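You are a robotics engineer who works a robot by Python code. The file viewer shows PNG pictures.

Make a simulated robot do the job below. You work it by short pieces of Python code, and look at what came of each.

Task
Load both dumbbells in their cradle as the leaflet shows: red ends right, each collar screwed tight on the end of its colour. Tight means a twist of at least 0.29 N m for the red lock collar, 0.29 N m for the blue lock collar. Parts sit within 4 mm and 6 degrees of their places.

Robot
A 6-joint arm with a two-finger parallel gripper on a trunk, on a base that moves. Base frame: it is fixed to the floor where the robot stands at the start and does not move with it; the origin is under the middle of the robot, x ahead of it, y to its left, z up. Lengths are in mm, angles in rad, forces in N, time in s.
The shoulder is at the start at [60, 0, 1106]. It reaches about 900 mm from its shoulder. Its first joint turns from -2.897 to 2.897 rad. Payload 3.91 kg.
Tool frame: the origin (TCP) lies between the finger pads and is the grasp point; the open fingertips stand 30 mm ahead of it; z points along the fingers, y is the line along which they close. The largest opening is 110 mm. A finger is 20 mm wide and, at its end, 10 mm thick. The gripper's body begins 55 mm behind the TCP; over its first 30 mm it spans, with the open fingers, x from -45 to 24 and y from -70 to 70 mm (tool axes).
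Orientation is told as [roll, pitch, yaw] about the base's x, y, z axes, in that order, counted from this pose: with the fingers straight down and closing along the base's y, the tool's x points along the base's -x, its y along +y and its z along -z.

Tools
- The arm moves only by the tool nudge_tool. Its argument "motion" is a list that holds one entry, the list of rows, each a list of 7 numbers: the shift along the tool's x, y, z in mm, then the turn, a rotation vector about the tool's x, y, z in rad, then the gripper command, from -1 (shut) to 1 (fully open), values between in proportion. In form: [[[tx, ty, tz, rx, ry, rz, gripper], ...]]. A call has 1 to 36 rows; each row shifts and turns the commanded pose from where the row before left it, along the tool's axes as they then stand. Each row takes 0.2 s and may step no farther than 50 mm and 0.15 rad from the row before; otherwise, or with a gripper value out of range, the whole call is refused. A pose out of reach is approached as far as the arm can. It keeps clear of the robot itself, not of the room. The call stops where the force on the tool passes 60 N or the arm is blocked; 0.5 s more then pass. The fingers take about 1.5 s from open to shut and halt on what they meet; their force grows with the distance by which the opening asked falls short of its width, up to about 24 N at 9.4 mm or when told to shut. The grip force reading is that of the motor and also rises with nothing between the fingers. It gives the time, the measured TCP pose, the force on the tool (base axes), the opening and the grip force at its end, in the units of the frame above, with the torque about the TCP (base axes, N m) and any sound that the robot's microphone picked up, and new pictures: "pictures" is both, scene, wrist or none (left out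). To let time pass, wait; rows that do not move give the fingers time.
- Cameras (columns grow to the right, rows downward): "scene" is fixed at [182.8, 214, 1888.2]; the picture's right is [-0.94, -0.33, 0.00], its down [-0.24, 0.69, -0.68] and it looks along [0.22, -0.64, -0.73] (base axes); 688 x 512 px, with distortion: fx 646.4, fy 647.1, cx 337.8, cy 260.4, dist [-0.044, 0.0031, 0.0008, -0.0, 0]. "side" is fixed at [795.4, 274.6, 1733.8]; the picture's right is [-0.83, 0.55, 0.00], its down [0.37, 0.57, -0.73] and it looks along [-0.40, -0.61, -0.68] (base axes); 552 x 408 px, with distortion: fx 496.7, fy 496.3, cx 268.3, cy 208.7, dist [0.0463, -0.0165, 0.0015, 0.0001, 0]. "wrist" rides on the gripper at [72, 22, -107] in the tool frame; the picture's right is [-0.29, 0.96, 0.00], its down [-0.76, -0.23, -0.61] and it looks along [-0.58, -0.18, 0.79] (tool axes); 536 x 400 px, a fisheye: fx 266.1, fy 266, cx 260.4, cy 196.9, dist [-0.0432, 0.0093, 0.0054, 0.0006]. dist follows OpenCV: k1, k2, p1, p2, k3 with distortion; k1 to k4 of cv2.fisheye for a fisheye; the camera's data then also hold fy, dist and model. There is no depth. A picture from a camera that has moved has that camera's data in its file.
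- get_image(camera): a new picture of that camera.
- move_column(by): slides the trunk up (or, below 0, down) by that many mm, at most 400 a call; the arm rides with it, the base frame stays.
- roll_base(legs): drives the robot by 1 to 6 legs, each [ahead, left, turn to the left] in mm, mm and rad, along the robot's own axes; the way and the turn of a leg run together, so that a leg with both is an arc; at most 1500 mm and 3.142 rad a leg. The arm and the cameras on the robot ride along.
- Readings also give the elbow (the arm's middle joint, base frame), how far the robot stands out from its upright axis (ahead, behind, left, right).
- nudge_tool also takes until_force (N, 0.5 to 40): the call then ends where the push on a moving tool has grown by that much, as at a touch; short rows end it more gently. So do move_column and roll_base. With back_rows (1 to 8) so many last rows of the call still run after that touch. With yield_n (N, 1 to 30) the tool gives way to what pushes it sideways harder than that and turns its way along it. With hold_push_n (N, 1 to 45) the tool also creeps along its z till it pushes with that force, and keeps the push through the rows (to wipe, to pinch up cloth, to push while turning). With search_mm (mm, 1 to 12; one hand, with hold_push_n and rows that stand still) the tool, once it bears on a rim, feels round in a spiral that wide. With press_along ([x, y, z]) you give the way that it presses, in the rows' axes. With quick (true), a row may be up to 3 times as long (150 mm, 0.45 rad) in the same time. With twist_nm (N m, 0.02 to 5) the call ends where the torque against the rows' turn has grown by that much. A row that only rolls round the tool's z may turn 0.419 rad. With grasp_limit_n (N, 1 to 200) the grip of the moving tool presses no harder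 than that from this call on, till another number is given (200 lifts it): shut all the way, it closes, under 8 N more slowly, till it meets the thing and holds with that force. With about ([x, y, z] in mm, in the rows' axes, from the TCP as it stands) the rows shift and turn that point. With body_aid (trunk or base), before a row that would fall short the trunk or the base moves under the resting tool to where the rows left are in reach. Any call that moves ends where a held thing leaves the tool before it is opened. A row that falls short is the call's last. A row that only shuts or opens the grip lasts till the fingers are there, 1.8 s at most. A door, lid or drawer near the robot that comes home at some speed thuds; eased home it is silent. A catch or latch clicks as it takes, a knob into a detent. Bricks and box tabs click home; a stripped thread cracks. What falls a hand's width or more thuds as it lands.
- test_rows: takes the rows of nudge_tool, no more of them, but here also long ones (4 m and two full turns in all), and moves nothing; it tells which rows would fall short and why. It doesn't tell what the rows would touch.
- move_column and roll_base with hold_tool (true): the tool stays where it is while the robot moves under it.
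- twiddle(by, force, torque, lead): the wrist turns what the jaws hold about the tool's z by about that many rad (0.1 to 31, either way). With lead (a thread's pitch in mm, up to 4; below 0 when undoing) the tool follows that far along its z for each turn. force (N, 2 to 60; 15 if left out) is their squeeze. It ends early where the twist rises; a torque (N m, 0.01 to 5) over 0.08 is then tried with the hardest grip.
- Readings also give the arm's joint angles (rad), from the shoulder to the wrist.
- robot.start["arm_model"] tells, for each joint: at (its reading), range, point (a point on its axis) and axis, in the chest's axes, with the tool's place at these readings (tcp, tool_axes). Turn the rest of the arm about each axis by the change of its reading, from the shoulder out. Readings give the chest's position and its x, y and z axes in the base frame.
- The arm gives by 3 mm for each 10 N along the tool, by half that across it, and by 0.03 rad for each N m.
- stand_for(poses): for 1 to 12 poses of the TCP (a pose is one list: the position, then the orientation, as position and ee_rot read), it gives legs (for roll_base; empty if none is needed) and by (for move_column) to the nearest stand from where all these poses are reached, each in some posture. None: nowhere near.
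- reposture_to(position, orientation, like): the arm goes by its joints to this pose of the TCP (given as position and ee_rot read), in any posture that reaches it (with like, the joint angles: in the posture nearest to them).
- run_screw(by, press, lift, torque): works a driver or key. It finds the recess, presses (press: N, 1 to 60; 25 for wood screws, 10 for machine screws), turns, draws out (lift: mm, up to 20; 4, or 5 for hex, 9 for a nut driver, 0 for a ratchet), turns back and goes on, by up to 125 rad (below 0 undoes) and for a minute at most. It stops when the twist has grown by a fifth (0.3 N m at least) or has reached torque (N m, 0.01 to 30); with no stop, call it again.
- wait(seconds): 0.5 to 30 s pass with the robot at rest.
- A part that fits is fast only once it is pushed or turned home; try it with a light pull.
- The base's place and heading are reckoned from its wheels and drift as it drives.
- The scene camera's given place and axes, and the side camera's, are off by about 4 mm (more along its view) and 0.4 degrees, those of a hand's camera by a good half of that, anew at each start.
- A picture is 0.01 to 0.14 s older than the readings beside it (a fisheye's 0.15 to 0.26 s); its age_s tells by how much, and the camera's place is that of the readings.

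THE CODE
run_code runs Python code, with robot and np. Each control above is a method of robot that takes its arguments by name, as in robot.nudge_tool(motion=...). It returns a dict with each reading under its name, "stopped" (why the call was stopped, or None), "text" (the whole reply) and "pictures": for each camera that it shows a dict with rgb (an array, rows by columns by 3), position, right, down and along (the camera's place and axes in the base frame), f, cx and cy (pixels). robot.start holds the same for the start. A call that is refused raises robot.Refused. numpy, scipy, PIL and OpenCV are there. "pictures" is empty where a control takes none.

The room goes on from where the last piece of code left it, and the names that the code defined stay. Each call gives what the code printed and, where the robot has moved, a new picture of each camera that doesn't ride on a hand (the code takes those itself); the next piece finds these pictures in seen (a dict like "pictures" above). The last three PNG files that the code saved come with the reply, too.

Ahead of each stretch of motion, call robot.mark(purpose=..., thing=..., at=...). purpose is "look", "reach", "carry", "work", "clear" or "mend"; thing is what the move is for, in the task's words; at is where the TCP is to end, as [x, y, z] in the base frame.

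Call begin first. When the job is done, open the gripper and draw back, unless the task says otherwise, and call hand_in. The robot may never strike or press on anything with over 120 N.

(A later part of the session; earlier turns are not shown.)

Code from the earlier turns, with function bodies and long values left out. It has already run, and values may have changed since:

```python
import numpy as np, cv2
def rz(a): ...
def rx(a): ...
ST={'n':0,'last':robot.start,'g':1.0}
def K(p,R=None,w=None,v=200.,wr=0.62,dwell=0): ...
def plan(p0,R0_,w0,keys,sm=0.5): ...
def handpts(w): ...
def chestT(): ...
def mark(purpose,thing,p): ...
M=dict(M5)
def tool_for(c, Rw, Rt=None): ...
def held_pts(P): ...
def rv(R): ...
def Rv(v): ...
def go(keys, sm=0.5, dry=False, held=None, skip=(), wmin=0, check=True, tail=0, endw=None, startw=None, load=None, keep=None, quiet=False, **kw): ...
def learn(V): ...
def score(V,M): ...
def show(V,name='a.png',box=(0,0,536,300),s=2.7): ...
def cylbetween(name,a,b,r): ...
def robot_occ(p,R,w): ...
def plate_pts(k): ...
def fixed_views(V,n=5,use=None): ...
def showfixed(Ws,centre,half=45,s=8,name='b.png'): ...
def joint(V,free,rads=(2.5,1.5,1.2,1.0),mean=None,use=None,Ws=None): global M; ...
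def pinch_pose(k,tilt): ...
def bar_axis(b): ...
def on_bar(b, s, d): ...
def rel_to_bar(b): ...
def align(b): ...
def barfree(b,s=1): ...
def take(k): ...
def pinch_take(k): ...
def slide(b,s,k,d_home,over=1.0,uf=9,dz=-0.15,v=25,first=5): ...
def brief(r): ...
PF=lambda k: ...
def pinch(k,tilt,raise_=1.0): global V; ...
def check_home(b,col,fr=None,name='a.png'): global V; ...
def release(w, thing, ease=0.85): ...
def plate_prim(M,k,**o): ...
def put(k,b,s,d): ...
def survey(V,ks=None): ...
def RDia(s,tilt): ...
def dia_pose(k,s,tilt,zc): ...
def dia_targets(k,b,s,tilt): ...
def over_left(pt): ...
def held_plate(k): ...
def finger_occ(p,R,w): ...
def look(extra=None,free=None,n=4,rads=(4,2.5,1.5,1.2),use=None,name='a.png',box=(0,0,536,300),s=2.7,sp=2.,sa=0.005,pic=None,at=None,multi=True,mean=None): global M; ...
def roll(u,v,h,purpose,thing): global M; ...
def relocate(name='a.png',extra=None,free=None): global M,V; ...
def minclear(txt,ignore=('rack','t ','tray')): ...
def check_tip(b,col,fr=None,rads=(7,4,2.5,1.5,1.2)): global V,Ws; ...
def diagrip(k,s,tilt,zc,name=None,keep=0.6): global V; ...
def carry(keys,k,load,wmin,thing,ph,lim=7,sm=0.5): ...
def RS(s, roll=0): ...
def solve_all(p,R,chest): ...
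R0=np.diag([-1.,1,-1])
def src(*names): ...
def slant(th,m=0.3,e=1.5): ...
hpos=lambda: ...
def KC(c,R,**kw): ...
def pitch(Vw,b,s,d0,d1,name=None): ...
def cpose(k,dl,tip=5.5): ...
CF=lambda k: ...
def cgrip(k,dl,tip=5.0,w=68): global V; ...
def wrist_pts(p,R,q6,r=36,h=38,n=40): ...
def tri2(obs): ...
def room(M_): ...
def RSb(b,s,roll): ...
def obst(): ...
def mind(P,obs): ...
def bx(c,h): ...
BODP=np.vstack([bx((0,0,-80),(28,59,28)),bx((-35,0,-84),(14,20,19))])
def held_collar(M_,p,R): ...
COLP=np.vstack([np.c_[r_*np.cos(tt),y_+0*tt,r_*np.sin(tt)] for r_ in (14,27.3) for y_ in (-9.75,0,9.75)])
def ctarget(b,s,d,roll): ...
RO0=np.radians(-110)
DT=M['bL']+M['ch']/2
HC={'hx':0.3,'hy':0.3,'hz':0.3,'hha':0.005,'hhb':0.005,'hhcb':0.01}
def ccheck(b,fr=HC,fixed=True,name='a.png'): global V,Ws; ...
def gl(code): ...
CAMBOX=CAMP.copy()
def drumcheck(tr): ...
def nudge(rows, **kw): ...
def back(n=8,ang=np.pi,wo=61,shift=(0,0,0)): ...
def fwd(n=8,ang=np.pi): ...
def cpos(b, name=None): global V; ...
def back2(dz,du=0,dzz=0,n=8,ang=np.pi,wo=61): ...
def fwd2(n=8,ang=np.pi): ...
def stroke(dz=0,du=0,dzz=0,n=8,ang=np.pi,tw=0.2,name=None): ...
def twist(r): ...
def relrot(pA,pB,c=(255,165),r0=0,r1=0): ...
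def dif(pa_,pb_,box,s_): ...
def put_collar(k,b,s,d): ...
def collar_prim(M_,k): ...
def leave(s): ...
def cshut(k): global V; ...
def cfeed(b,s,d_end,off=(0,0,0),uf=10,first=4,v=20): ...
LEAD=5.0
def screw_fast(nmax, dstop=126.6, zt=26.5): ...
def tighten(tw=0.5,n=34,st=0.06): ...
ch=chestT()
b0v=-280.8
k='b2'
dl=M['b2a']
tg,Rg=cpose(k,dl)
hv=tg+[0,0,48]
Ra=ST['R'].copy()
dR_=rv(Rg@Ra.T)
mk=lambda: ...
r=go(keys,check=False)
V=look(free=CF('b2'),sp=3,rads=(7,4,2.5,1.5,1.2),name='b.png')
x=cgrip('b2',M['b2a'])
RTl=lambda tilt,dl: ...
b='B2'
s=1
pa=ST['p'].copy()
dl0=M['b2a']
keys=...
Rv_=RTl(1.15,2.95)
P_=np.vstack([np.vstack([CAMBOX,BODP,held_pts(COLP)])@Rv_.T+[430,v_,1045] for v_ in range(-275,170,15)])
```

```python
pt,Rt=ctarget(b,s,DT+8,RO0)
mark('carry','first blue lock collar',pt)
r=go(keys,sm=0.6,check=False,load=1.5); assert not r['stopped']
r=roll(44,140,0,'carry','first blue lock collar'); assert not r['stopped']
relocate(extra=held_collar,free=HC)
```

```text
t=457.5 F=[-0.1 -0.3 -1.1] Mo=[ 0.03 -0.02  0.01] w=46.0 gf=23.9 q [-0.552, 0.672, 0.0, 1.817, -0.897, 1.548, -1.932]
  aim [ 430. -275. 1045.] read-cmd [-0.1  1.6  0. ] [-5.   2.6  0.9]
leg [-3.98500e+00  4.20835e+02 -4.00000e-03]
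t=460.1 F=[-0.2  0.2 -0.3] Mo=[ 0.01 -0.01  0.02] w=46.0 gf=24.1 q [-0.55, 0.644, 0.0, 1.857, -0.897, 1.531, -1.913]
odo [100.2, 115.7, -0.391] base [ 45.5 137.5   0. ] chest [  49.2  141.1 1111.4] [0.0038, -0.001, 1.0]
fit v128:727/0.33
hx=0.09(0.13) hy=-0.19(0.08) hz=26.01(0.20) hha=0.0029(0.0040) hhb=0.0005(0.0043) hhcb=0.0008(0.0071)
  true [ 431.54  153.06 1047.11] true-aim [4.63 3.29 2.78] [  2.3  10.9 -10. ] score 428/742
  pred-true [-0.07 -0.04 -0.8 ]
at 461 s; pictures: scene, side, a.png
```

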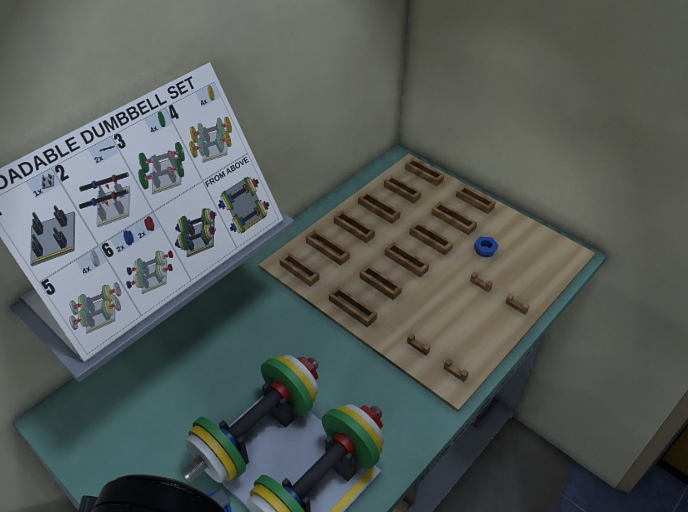

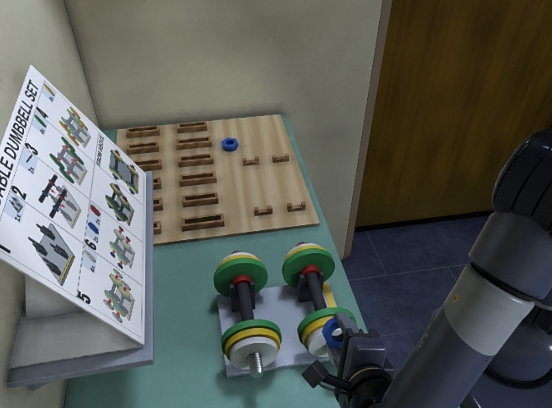

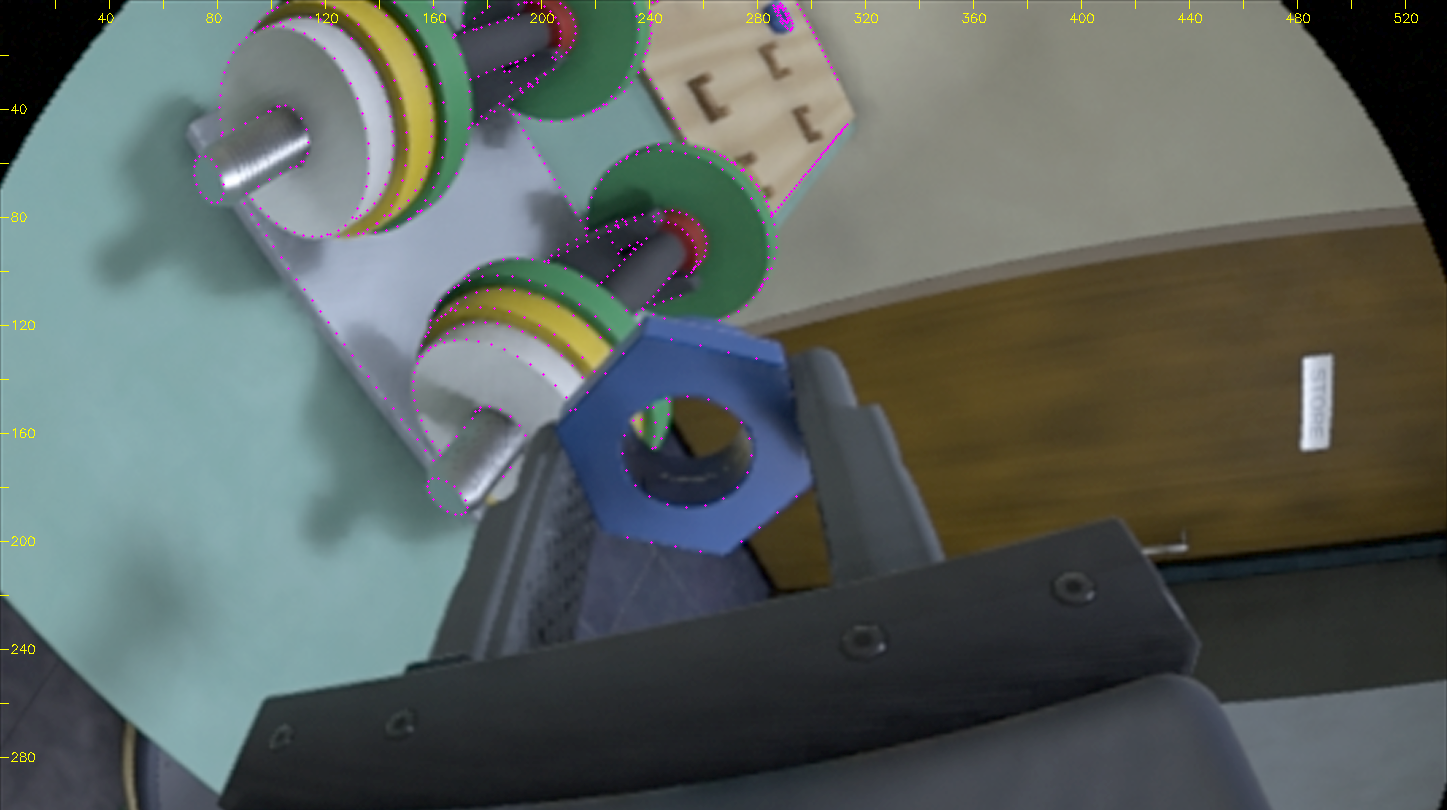

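```python
pt,Rt=ctarget(b,s,DT+8,RO0); print(pt)
keys=[K(pt+[0,14,32],Rt,v=130,wr=0.65),K(pt+[0,9,3],v=80),K(pt,v=35)]
go(keys,sm=0.5,dry=True,held=held_pts(COLP),wmin=47,load=1.5)
txt=drumcheck(plan(ST['p'],ST['R'],ST['w'],keys,0.5)); print(txt)
assert float(txt.split('hand')[1].split()[1])>9
r=go(keys,sm=0.5,check=False,load=1.5); assert not r['stopped']
ccheck(b); learn(V)
print(robot.test_rows(motion=[[[0,0,25,0,0,0,-1]]+fwd(8)+[[0,0,20,0,0,0,-1]]+fwd(8,-np.pi)])['text'])
```

```text
[411.53039129 148.34781532 899.79456629]
11 rows; held/B2t 9.2@10 held/B2e 12.1@10 fing/B2t 19.7@10 fing/B2e 20.9@10 body/table 22.9@10 fing/table 43.7@10 held/W1 47.0@10
   ikerr 0.0 qmin [-0.63  0.67  1.69 -0.97  1.56 -2.09] qmax [-0.55  1.28  1.83 -0.89  1.69 -1.94] maxstep 0.11 arm:{}
   every row is in reach
drum table 100.3 B2t 213.7 B2e 217.7 | hand table 19.0 B2t 95.8 B2e 99.7
t=463.8 F=[-0.2 -0.3 -1.1] Mo=[ 0.06 -0.01 -0.03] w=46.0 gf=23.6 q [-0.611, 1.274, 0.0, 1.724, -0.974, 1.641, -2.028]
  aim [411.5 148.3 899.8] read-cmd [-2.3 -1.4  0.7] [-0.  -0.1  1.9]
fit v129:370/0.31
hx=0.19(0.14) hy=-0.16(0.09) hz=25.75(0.21) hha=0.0074(0.0041) hhb=-0.0003(0.0044) hhcb=0.0010(0.0073) B2u=411.54(0.14) B2v=-46.15(0.48) B2z=898.68(0.15) B2a=-0.0043(0.0014) B2b=0.0001(0.0008)
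  true [407.46 144.83 899.33] true-aim [-4.07 -3.52 -0.47] [ 0.4 -0.1  1.7] score 224/380
  held rel. to bar: du -4.57 along 165.22 dz 0.17; axis lean u 0.0019 z -0.0005
fit v129:365/0.31 v129scene:1600/0.16 v129side:1505/0.20
hx=0.38(0.12) hy=-0.12(0.09) hz=25.42(0.19) hha=0.0087(0.0040) hhb=0.0001(0.0043) hhcb=0.0005(0.0070) B2u=411.16(0.04) B2v=-46.99(0.06) B2z=898.96(0.09) B2a=-0.0004(0.0005) B2b=0.0012(0.0005)
  true [406.3  143.56 899.85] shift [-1.16 -1.26  0.52]
  held rel. to bar: du -4.40 along 165.13 dz 0.18; axis lean u 0.0027 z -0.0010
every row is in reach
at 464 s; pictures: scene, side, b.png, a.png
```

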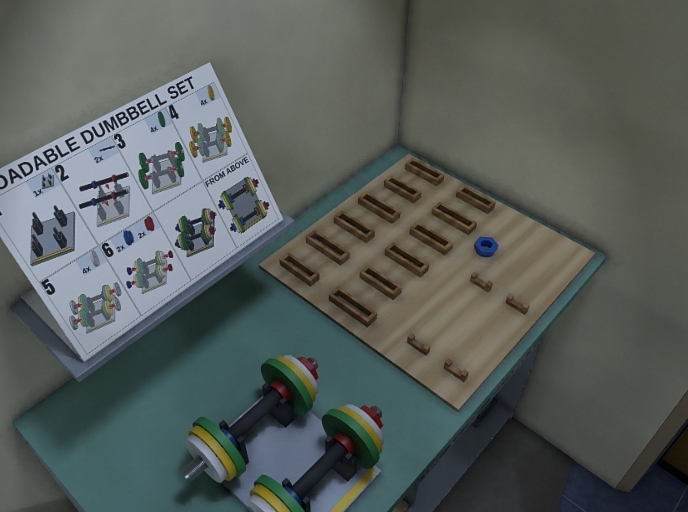

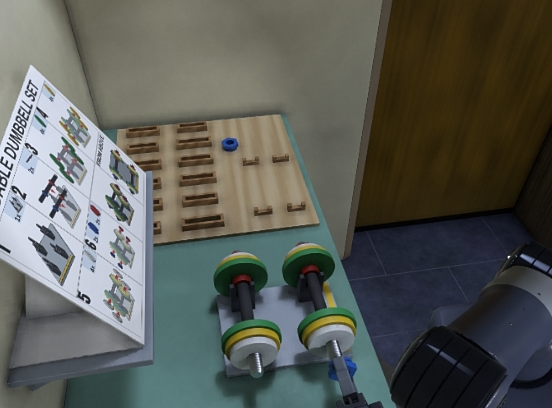

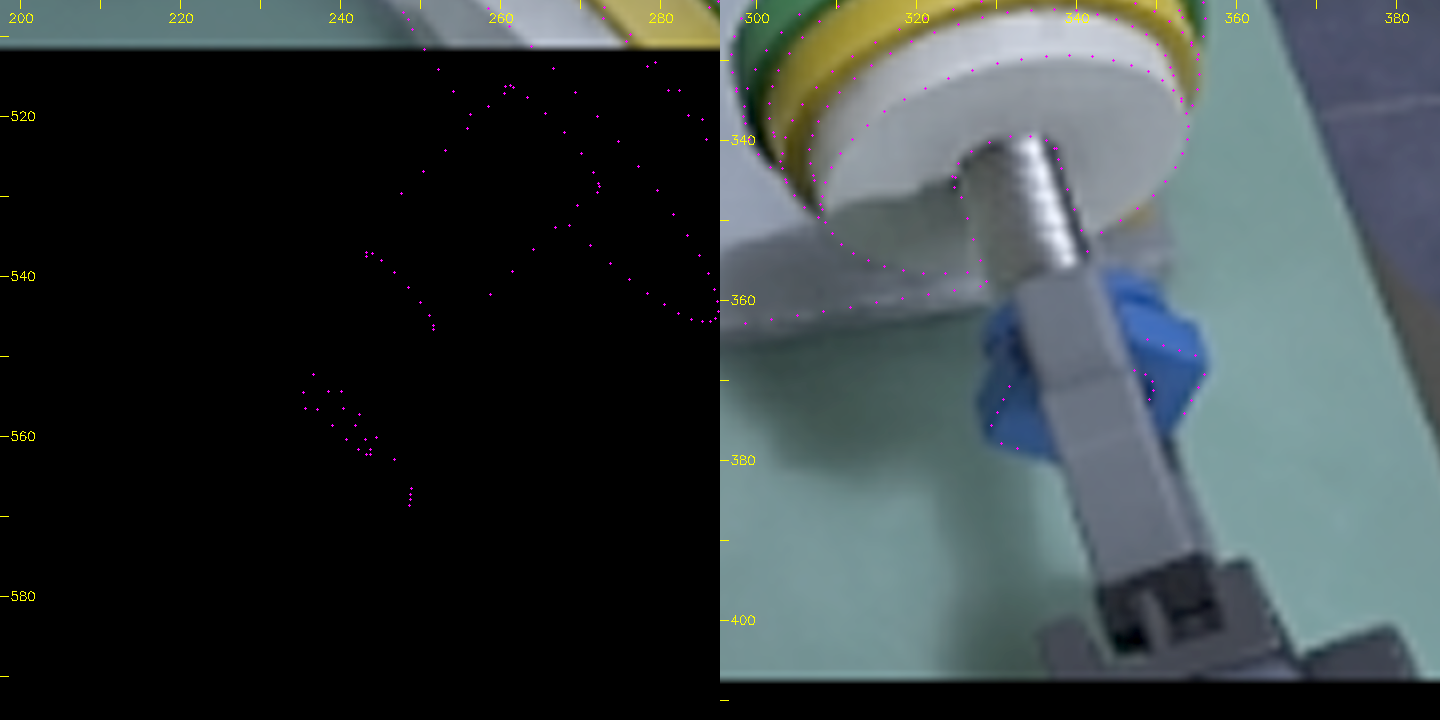

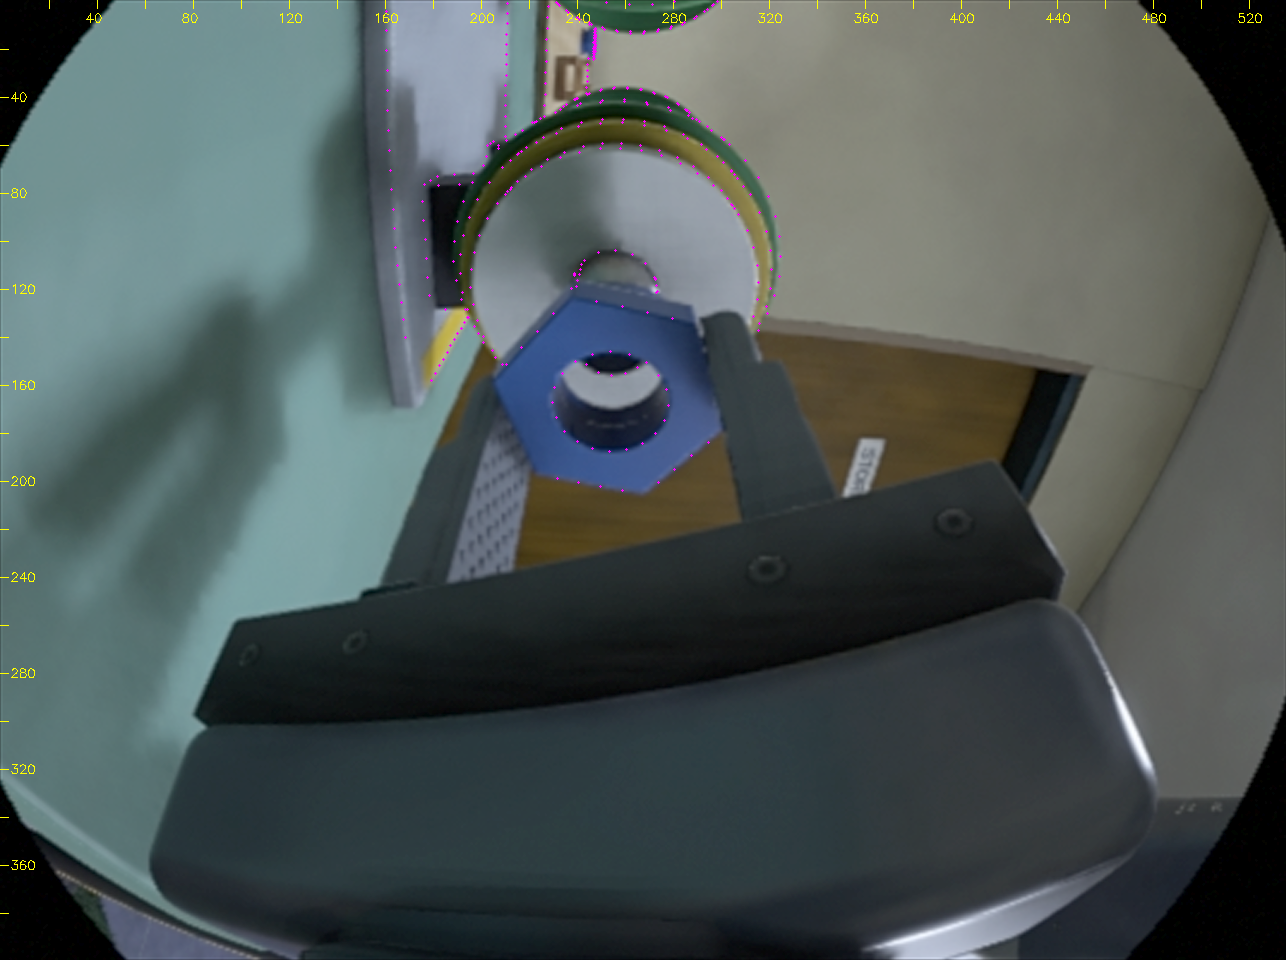

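```python
r=cfeed(b,s,136.5,off=np.array([-1.1,0,-0.2]),first=2)
M['cd']=141.4; x,o=cpos(b,'a.png')
```

```text
held rel. to bar: du -4.40 along 165.13 dz 0.18; axis lean u 0.0027 z -0.0010
t=466.2 F=[ 0.3  3.  -0.5] Mo=[-0.    0.01  0.04] w=46.0 gf=24.4 q [-0.553, 1.274, 0.0, 1.754, -1.031, 1.62, -2.007]
  >> stopped in row 9: the force on the tool changed by as much as was asked; the commanded pose now lies on the row's line, as far along as the tool got
  aim [409.5 120.3 899.5] read-cmd [-2.2 -0.   0.8] [-3.3 -0.3  2. ]
fit v130:350/0.31
cd=143.04(0.15) hhcb=-0.0040(0.0108)
  true [409.54 120.23 899.56] true-aim [ 0.02 -0.02  0.09] [-2.9  4.1 -2. ] score 216/367
   collar d 143.04 in tool [ 1.45  0.3  24.19] tool off axis u -1.69 z 0.40 along 167.22 lean [ 0.0092 -0.0075]
at 466 s; pictures: scene, side, a.png
```

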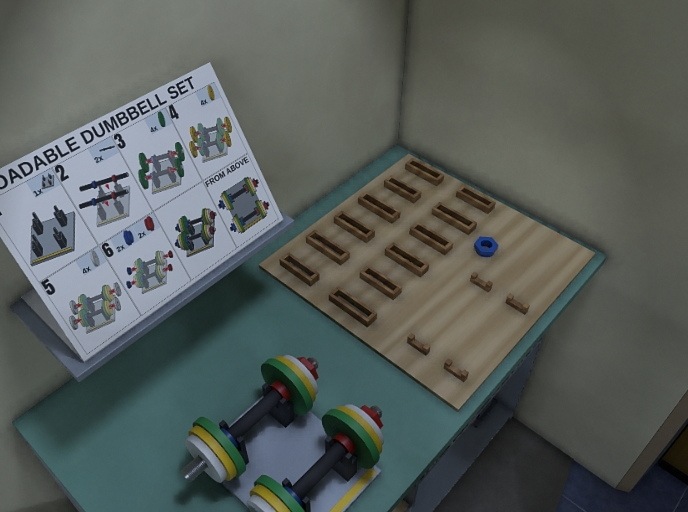

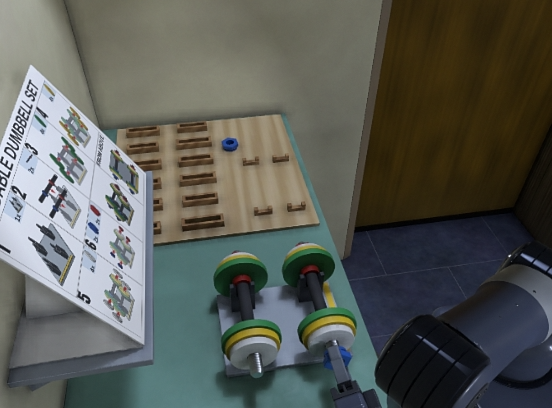

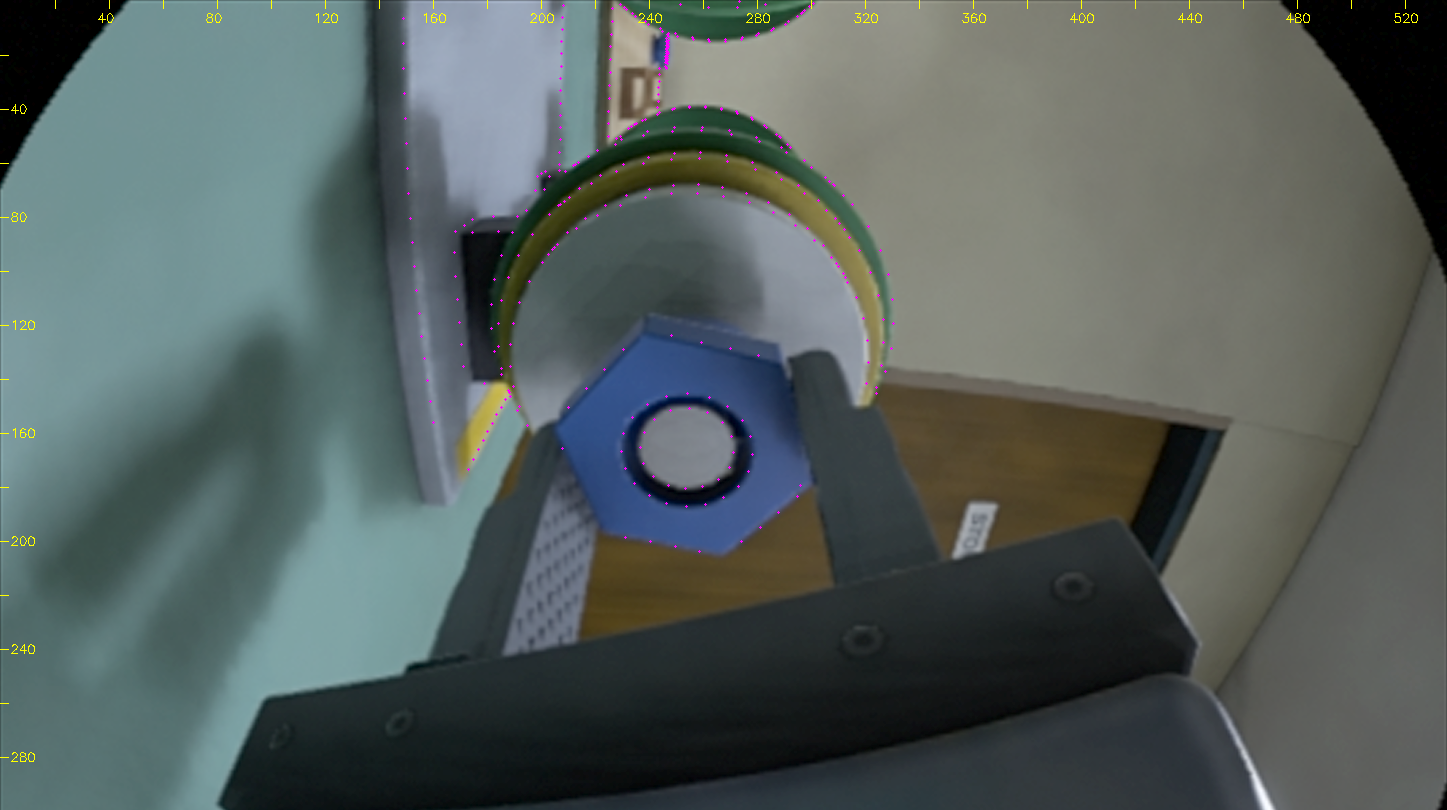

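```python
def fwd_e(e,n=10,ang=np.pi):
    e=np.array([e[0],e[1],0.]); t=e-rz(ang/n)@e; return [[t[0],t[1],0,0,0,ang/n,-1]]*n
LOG=[]
mark('work','first blue lock collar',tool_for(on_bar(b,s,122.6),None,ST['R'])[0])
ST['load']=0
r=nudge(fwd_e((1.2,0.1)),hold_push_n=4,twist_nm=0.2); M['cd']-=2.5; x1,o1=cpos(b)
r=nudge(back2(-1.3,du=float(np.clip(-o1[0],-1.6,1.6)),dzz=float(np.clip(-o1[2],-1,1))*0.7)); x0,o0=cpos(b,'a.png')
```

```text
t=468.6 F=[ 2.9  2.7 -4. ] Mo=[-0.29  0.04  0.21] w=46.1 gf=24.4 q [-0.545, 1.281, 0.0, 1.752, -1.049, 1.623, 1.14]
fit v131:359/0.33
cd=140.60(0.14) hhcb=-0.0090(0.0125)
  true [411.12 119.7  898.54] true-aim [ 1.77  0.35 -0.46] [-5.7 46.6 -2.8] score 207/378
   collar d 140.60 in tool [ 0.58 -0.29 26.09] tool off axis u -0.11 z -0.62 along 166.69 lean [0.0205 0.0048]
t=472.5 F=[-0.7  0.2  0. ] Mo=[ 0.04 -0.02 -0.05] w=46.1 gf=23.8 q [-0.545, 1.274, 0.0, 1.751, -1.038, 1.618, -2.012]
fit v132:354/0.31
cd=140.71(0.15) hhcb=0.0010(0.0105)
  true [412.06 118.52 898.75] true-aim [ 0.87 -2.48 -0.22] [ 14.7 -36.9 -15.3] score 212/367
   collar d 140.71 in tool [-1.14  0.26 24.79] tool off axis u 0.84 z -0.41 along 165.51 lean [ 0.0054 -0.0094]
at 473 s; pictures: scene, side, a.png
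```

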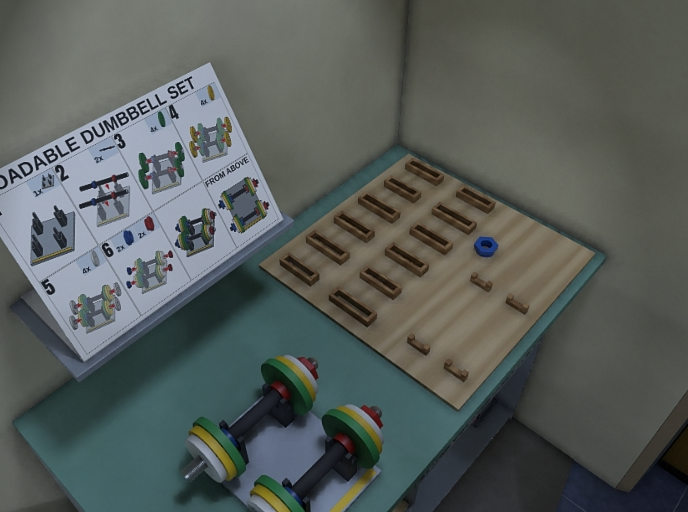

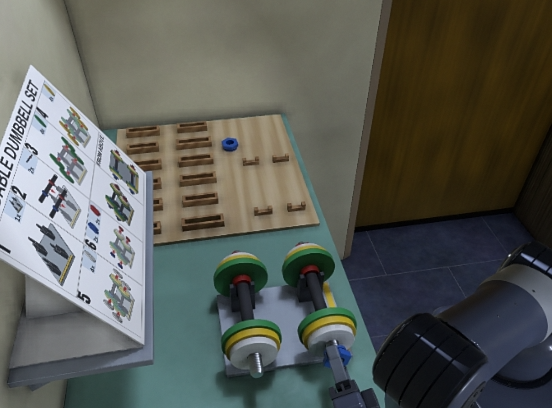

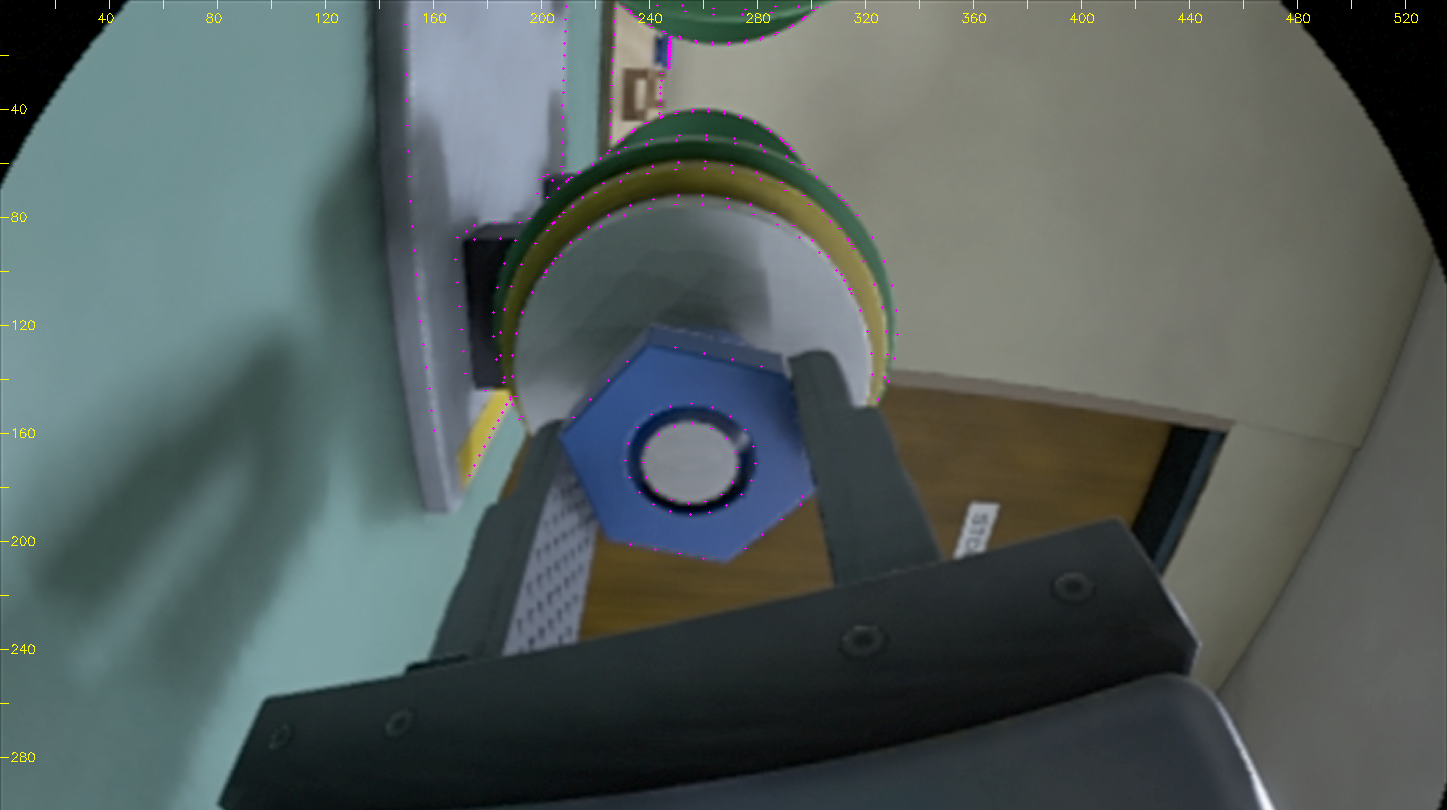

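```python
def fwd3(e,n=8,ang=np.pi):
    e=np.array([e[0],e[1],0.]); t=e-rz(ang/n)@e; return [[t[0],t[1],LEAD*ang/n/2/np.pi,0,0,ang/n,-1]]*n
def screw_fast(nmax,x0,zt=26.5):
    for i in range(nmax):
        d0=M['cd']; e=np.clip(x0[0],-1.5,1.5)*0.45 if abs(x0[0])>0.6 else 0.
        r=nudge(fwd3((e,0)),twist_nm=0.2); M['cd']=d0-LEAD/2; x1,o1=cpos(b); LOG.append((d0,M['cd'],x1[2],abs(o1[1])))
        if r['stopped'] or i==nmax-1 or r['grip_width']>47.5: break
        r=nudge(back2(float(np.clip(x1[2]-zt,-1,1))*0.4)); x0,o0=cpos(b)
        if r['stopped'] or abs(r['grip_width']-46.3)>1.2 or np.linalg.norm(r['force'])>10: break
    return r
r=screw_fast(7,x0); print(np.round(LOG,2)); show(V)
```

```text
t=474.6 F=[-0.7  0.  -2. ] Mo=[-0.17  0.04 -0.01] w=46.1 gf=23.4 q [-0.541, 1.276, 0.0, 1.759, -1.045, 1.62, 1.138]
fit v133:345/0.30
cd=138.13(0.15) hhcb=-0.0015(0.0127)
  true [409.07 117.17 899.58] true-aim [-2.05  1.15  0.5 ] [-9.3 20.6  8.7] score 206/365
   collar d 138.13 in tool [-1.82 -0.27 26.05] tool off axis u -2.16 z 0.42 along 164.16 lean [ 0.014  -0.0003]
t=478.1 F=[-1.4  0.5  0.3] Mo=[ 0.02 -0.04  0.04] w=46.1 gf=24.6 q [-0.539, 1.272, 0.0, 1.759, -1.044, 1.613, -2.009]
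fit v134:355/0.35
cd=138.40(0.15) hhcb=-0.0123(0.0101)
  true [410.47 115.61 899.36] true-aim [ 1.41 -1.74 -0.22] [ 10.6 -21.3  -6.1] score 215/368
   collar d 138.40 in tool [ 0.51  0.24 24.2 ] tool off axis u -0.75 z 0.21 along 162.60 lean [ 0.008  -0.0107]
t=480.1 F=[ 1.6 -0.7 -6.1] Mo=[-0.15  0.08  0.22] w=46.1 gf=24.3 q [-0.534, 1.276, 0.0, 1.763, -1.058, 1.614, 1.145]
fit v135:341/0.36
cd=135.36(0.17) hhcb=-0.0157(0.0153)
  true [410.61 113.92 899.32] true-aim [ 0.12  0.81 -0.02] [-6.2 40.5 11. ] score 196/366
   collar d 135.36 in tool [-1.400e-01 -2.000e-02  2.555e+01] tool off axis u -0.61 z 0.16 along 160.91 lean [ 0.0186 -0.005 ]
t=484.0 F=[-1.  -0.8 -0.8] Mo=[-0.01  0.01  0.01] w=46.1 gf=23.6 q [-0.532, 1.271, 0.0, 1.763, -1.047, 1.611, -2.009]
fit v136:353/0.35
cd=136.31(0.15) hhcb=-0.0211(0.0112)
  true [409.77 113.6  899.6 ] true-aim [-0.83 -0.7   0.28] [  5.5 -36.6 -11.6] score 211/369
   collar d 136.31 in tool [ 1.27  0.25 24.29] tool off axis u -1.45 z 0.45 along 160.58 lean [ 0.0074 -0.0101]
t=486.1 F=[ 3.3 -0.9 -2.4] Mo=[-0.07  0.02  0.18] w=46.1 gf=23.6 q [-0.527, 1.278, 0.0, 1.765, -1.065, 1.613, 1.147]
fit v137:346/0.32
cd=133.05(0.17) hhcb=-0.0411(0.0148)
  true [411.09 111.73 899.08] true-aim [ 0.23  0.62 -0.1 ] [-5.3 27.6 12.7] score 204/367
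   collar d 133.05 in tool [ 0.42 -0.05 25.66] tool off axis u -0.13 z -0.07 along 158.71 lean [ 0.0198 -0.0052]
t=489.5 F=[-1.8 -0.   0.4] Mo=[ 0.23  0.05 -0.05] w=46.1 gf=24.0 q [-0.525, 1.272, 0.0, 1.761, -1.056, 1.611, -2.002]
fit v138:353/0.33
cd=133.61(0.16) hhcb=-0.0195(0.0120)
  true [411.78 111.04 898.87] true-aim [ 0.7  -1.03 -0.22] [  6.2 -34.8 -13.3] score 209/367
   collar d 133.61 in tool [-0.87  0.27 24.4 ] tool off axis u 0.56 z -0.28 along 158.02 lean [ 0.0069 -0.0109]
t=491.6 F=[ 0.3 -1.9  0.2] Mo=[-0.18  0.06  0.22] w=46.1 gf=24.2 q [-0.522, 1.278, 0.0, 1.768, -1.065, 1.613, 1.147]
fit v139:345/0.35
cd=130.50(0.18) hhcb=-0.0400(0.0141)
  true [409.24 109.41 899.8 ] true-aim [-1.82  0.88  0.7 ] [-6.8 23.2 10.1] score 199/370
   collar d 130.50 in tool [-1.63 -0.06 25.93] tool off axis u -1.98 z 0.65 along 156.40 lean [ 0.0167 -0.0044]
t=495.0 F=[-0.6  0.1 -5.3] Mo=[-0.08 -0.    0.02] w=46.1 gf=23.6 q [-0.522, 1.271, 0.0, 1.772, -1.065, 1.604, -2.002]
fit v140:351/0.32
cd=130.91(0.17) hhcb=-0.0123(0.0124)
  true [410.88 108.6  899.31] true-aim [ 1.64 -1.04 -0.5 ] [  9.4 -21.3  -1.4] score 209/368
   collar d 130.91 in tool [-0.1   0.15 24.68] tool off axis u -0.34 z 0.16 along 155.58 lean [ 0.0155 -0.0135]
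t=497.0 F=[ 0.6  0.4 -1.3] Mo=[0.1  0.03 0.24] w=46.1 gf=23.8 q [-0.515, 1.274, 0.0, 1.773, -1.072, 1.606, 1.143]
fit v141:342/0.33
cd=128.93(0.19) hhcb=-0.0253(0.0142)
  true [409.88 106.43 899.75] true-aim [-1.05  0.34  0.48] [-3.6 47.6  2. ] score 202/362
   collar d 128.93 in tool [-0.99 -0.05 24.51] tool off axis u -1.34 z 0.60 along 153.42 lean [ 0.0168 -0.0107]
t=500.7 F=[-1.5  0.9 -1.1] Mo=[ 0.04 -0.02 -0.02] w=46.1 gf=23.9 q [-0.517, 1.272, 0.0, 1.772, -1.065, 1.607, -1.998]
fit v142:353/0.36
cd=129.63(0.17) hhcb=-0.0098(0.0108)
  true [410.17 106.98 899.5 ] true-aim [ 0.3   0.14 -0.25] [ -0.7 -45.2  -9.5] score 200/367
   collar d 129.63 in tool [ 0.85  0.18 24.34] tool off axis u -1.05 z 0.35 along 153.96 lean [ 0.0078 -0.0094]
t=502.8 F=[ 1.7 -0.7 -6.3] Mo=[-0.12 -0.01  0.17] w=46.1 gf=24.0 q [-0.511, 1.276, 0.0, 1.777, -1.08, 1.604, 1.154]
fit v143:348/0.33
cd=125.03(0.16) hhcb=-0.0110(0.0137)
  true [410.61 104.83 899.26] true-aim [-0.29  0.35  0.06] [-4.6 20.2 12. ] score 210/366
   collar d 125.03 in tool [-0.07 -0.04 26.79] tool off axis u -0.61 z 0.12 along 151.82 lean [ 0.0196 -0.0051]
t=506.6 F=[-1.4 -0.1 -0.3] Mo=[ 0.05 -0.01 -0.04] w=46.1 gf=23.2 q [-0.51, 1.272, 0.0, 1.772, -1.07, 1.606, -1.998]
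fit v144:353/0.35
cd=125.51(0.17) hhcb=-0.0233(0.0126)
  true [411.51 105.31 899.14] true-aim [ 0.89  0.59 -0.12] [  5.5 -19.8 -16.3] score 210/367
   collar d 125.51 in tool [-0.45  0.13 26.78] tool off axis u 0.29 z -0.00 along 152.30 lean [ 0.0035 -0.0104]
t=508.6 F=[-2.5 -0.6 -0.8] Mo=[-0.22  0.04  0.17] w=46.1 gf=23.7 q [-0.506, 1.278, 0.0, 1.777, -1.082, 1.607, 1.152]
fit v145:340/0.31
cd=122.63(0.17) hhcb=-0.0182(0.0139)
  true [409.77 103.01 899.62] true-aim [-1.75  0.2   0.51] [-7.6 72.  13.6] score 201/360
   collar d 122.63 in tool [-1.07 -0.06 27.39] tool off axis u -1.45 z 0.48 along 150.00 lean [ 0.0165 -0.0035]
[[140.71 138.13  26.05 164.16]
 [138.4  135.36  25.55 160.91]
 [136.31 133.05  25.66 158.71]
 [133.61 130.5   25.93 156.4 ]
 [130.91 128.93  24.51 153.42]
 [129.63 125.03  26.79 151.82]
 [125.51 122.63  27.39 150.  ]]
at 509 s; pictures: scene, side, a.png
```

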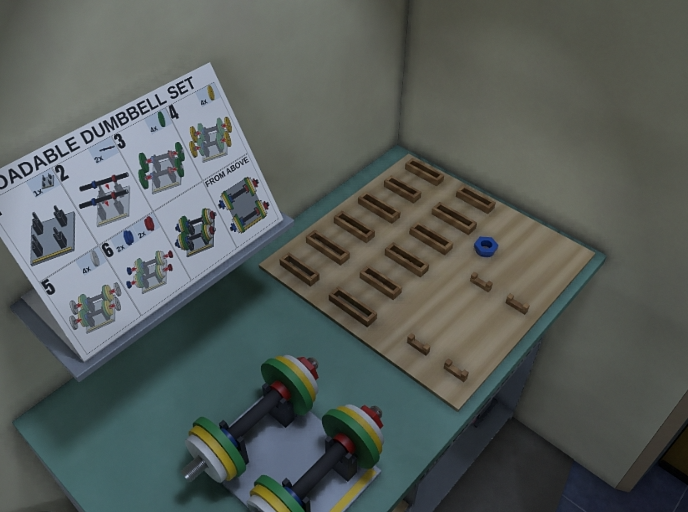

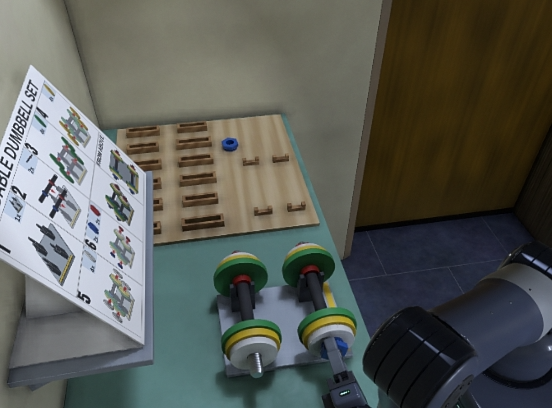

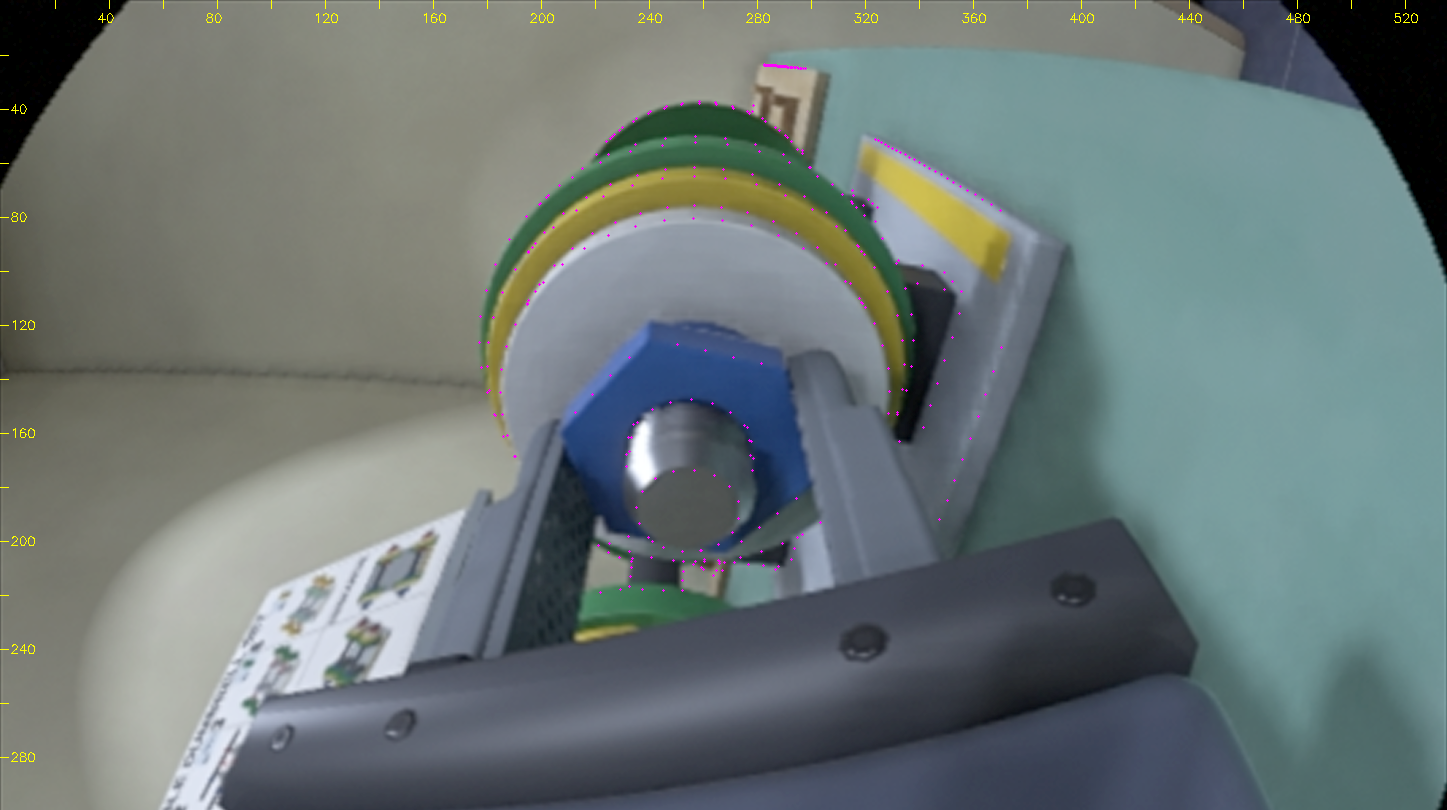

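```python
r=tighten(0.52,n=16,st=0.028)
x,o=cpos(b,'a.png')
```

```text
t=510.8 F=[0.4 0.2 0.3] Mo=[-0.08  0.17 -0.07] w=46.1 gf=23.4 q [-0.504, 1.276, 0.0, 1.775, -1.079, 1.606, 1.33]
  >> stopped in row 9: the torque grew by the amount asked; the commanded pose is now the measured one
turned 0.178 twist before 0.04 now 0.18
fit v146:337/0.28
cd=122.48(0.16) hhcb=-0.0131(0.0128)
  true [409.9  102.74 899.3 ] true-aim [ 0.12 -1.3  -0.72] [-0.   7.9 -4.4] score 214/356
   collar d 122.48 in tool [-1.05 -0.17 27.25] tool off axis u -1.32 z 0.16 along 149.72 lean [ 0.0092 -0.0052]
at 511 s; pictures: scene, side, a.png
```

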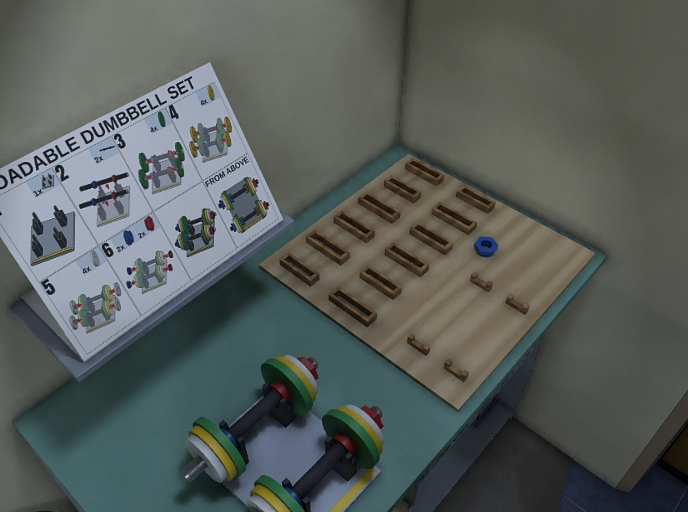

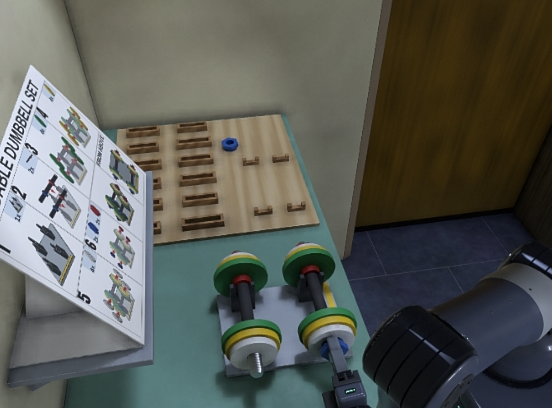

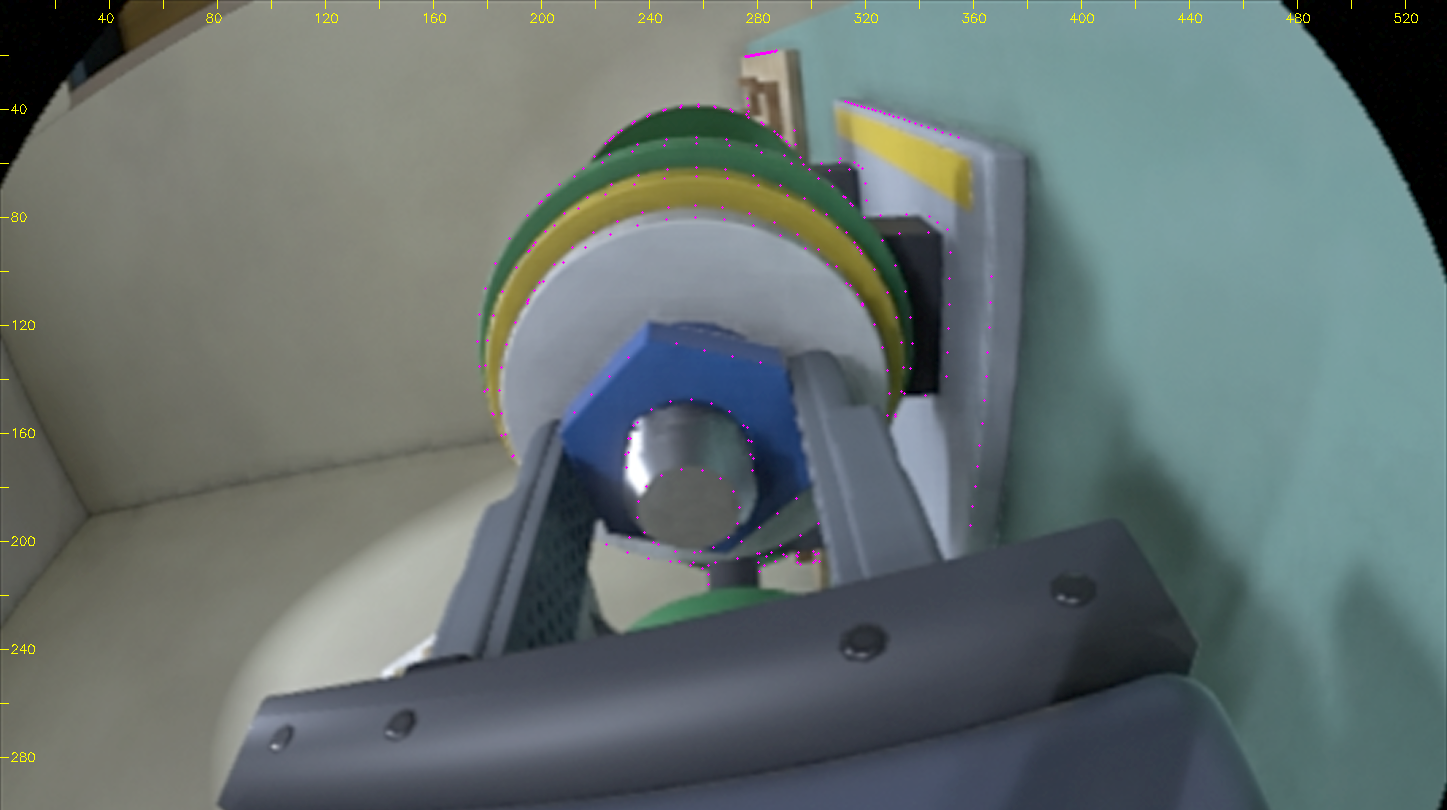

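```python
r=tighten(0.40,n=6,st=0.02)
x,o=cpos(b); put_collar('b2','B2',1,122.6)
pa=ST['p'].copy(); Ra=ST['R'].copy()
k='b1'; dl=M['b1a']
# which stand reaches the last collar?
ch=chestT(); print(ch[0])
for v0 in (-120,-160,-200,-240):
    ch2=(ch[0]+[0,v0-137.5,0],ch[1]); tg,Rg=cpose(k,dl)
    print(v0,[[q.round(2) for q in solve_all(tg+[0,0,z_],Rg,ch2) if q[4]>0 and abs(q[3])<1] for z_ in (0,50)])
print(np.degrees(np.arctan2(-Ra[0,0],Ra[2,0])))
```

```text
t=511.8 F=[1.3 0.6 1.4] Mo=[-0.05  0.13 -0.03] w=46.1 gf=23.8 q [-0.504, 1.278, 0.0, 1.775, -1.079, 1.606, 1.347]
  >> stopped in row 4: the torque grew by the amount asked; the commanded pose is now the measured one
turned 0.017 twist before 0.17 now 0.13
fit v147:340/0.28
cd=122.38(0.16) hhcb=-0.0059(0.0124)
  true [409.92 102.68 899.19] true-aim [ 0.23 -1.32 -0.71] [-0.9 10.  -3.7] score 211/357
   collar d 122.38 in tool [-1.   -0.18 27.29] tool off axis u -1.30 z 0.05 along 149.66 lean [ 0.0103 -0.0024]
[  50.39516721  140.25889706 1110.7       ]
-120 [[], []]
-160 [[array([ 0.94,  1.54,  0.18,  0.  ,  1.42, -1.59])], [array([ 0.94,  1.46,  0.2 ,  0.  ,  1.48, -1.59])]]
-200 [[array([ 0.91,  1.38,  0.53,  0.01,  1.23, -1.55])], [array([ 0.91,  1.3 ,  0.54,  0.  ,  1.3 , -1.55])]]
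-240 [[array([ 0.87,  1.27,  0.75,  0.01,  1.11, -1.51])], [array([ 0.87,  1.19,  0.76,  0.01,  1.19, -1.51])]]
80.63523539698662
at 512 s; pictures: scene, side
```

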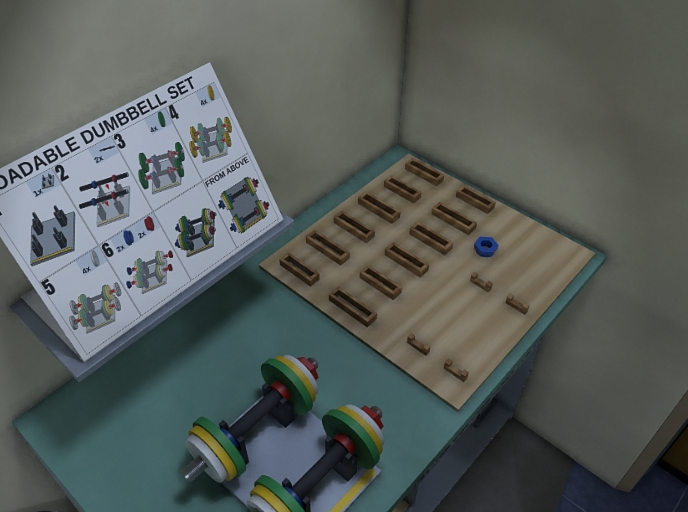

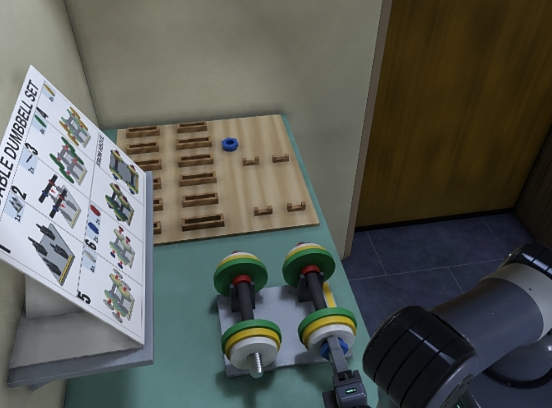

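```python
mk=lambda: leave(1)+[K(pa+[6,52,62],RTl(1.45,0.2),v=150),K((432,150,1035),RTl(1.0,0.3),w=68,v=170,wr=0.7)]
keys=mk(); ST['w']=66.
go(keys,dry=True); txt=drumcheck(plan(ST['p'],ST['R'],66,keys,0.5)); print(txt); ST['w']=0
Rv_=RTl(1.0,0.3); P_=np.vstack([np.vstack([CAMBOX,BODP,handpts(68)[0]])@Rv_.T+[432,v_,1035] for v_ in range(-230,170,15)]); t2=mind(P_,obst()); print('during roll',t2)
assert float(txt.split('hand')[1].split()[1])>9 and float(t2.split()[1])>25
release(66,'first blue lock collar')
keys=mk()
r=go(keys,check=False); assert not r['stopped']
r=roll(46,-235,0,'reach','second blue lock collar'); assert not r['stopped']
relocate()
```

```text
10 rows; fing/b2 4.1@1 fing/B2t 6.4@3 fing/B2e 6.5@3 fing/W1 9.8@0 fing/b2b 10.2@0 fing/Y2 22.5@0 body/table 23.8@0
   ikerr 0.0 qmin [-0.61  0.59  1.75 -1.06  1.42  0.68] qmax [-0.51  1.28  1.86 -0.84  1.64  1.33] maxstep 0.14 arm:{}
   every row is in reach
drum table 69.2 B2t 170.9 B2e 174.9 | hand table 20.4 B2t 52.9 B2e 56.9
during roll G3 26.6 G2 26.8 Y2 32.6
t=512.6 F=[ 0.4 -0.5 -0. ] Mo=[ 0.03 -0.03  0.  ] w=66.1 gf=0.0 q [-0.506, 1.276, 0.0, 1.777, -1.077, 1.606, 1.351]
t=515.5 F=[ 0.   0.2 -0.9] Mo=[-0.01 -0.    0.02] w=67.3 gf=0.0 q [-0.508, 0.595, 0.0, 1.874, -0.848, 1.398, 0.695]
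  aim [ 432.  150. 1035.] read-cmd [-1.7 -1.7 -1.5] [-0.7 -2.   3.4]
leg [ 3.22400e+00 -3.76316e+02  1.00000e-03]
t=518.2 F=[0.3 0.9 0.5] Mo=[-0.03  0.01 -0.01] w=67.3 gf=0.1 q [-0.508, 0.625, 0.0, 1.833, -0.845, 1.414, 0.677]
odo [-43.6, -236.3, -0.402] base [  50.3 -242.7    0. ] chest [  39.6 -248.5 1110. ] [-0.0103, -0.0025, 0.9999]
fit v148:698/0.29

  true [ 429.45 -235.24 1032.91] true-aim [-2.33 -1.31 -0.81] [ 0.2  3.  -3.4] score 442/720
  pred-true [ 0.03  0.   -0.09]
at 519 s; pictures: scene, side, a.png
```

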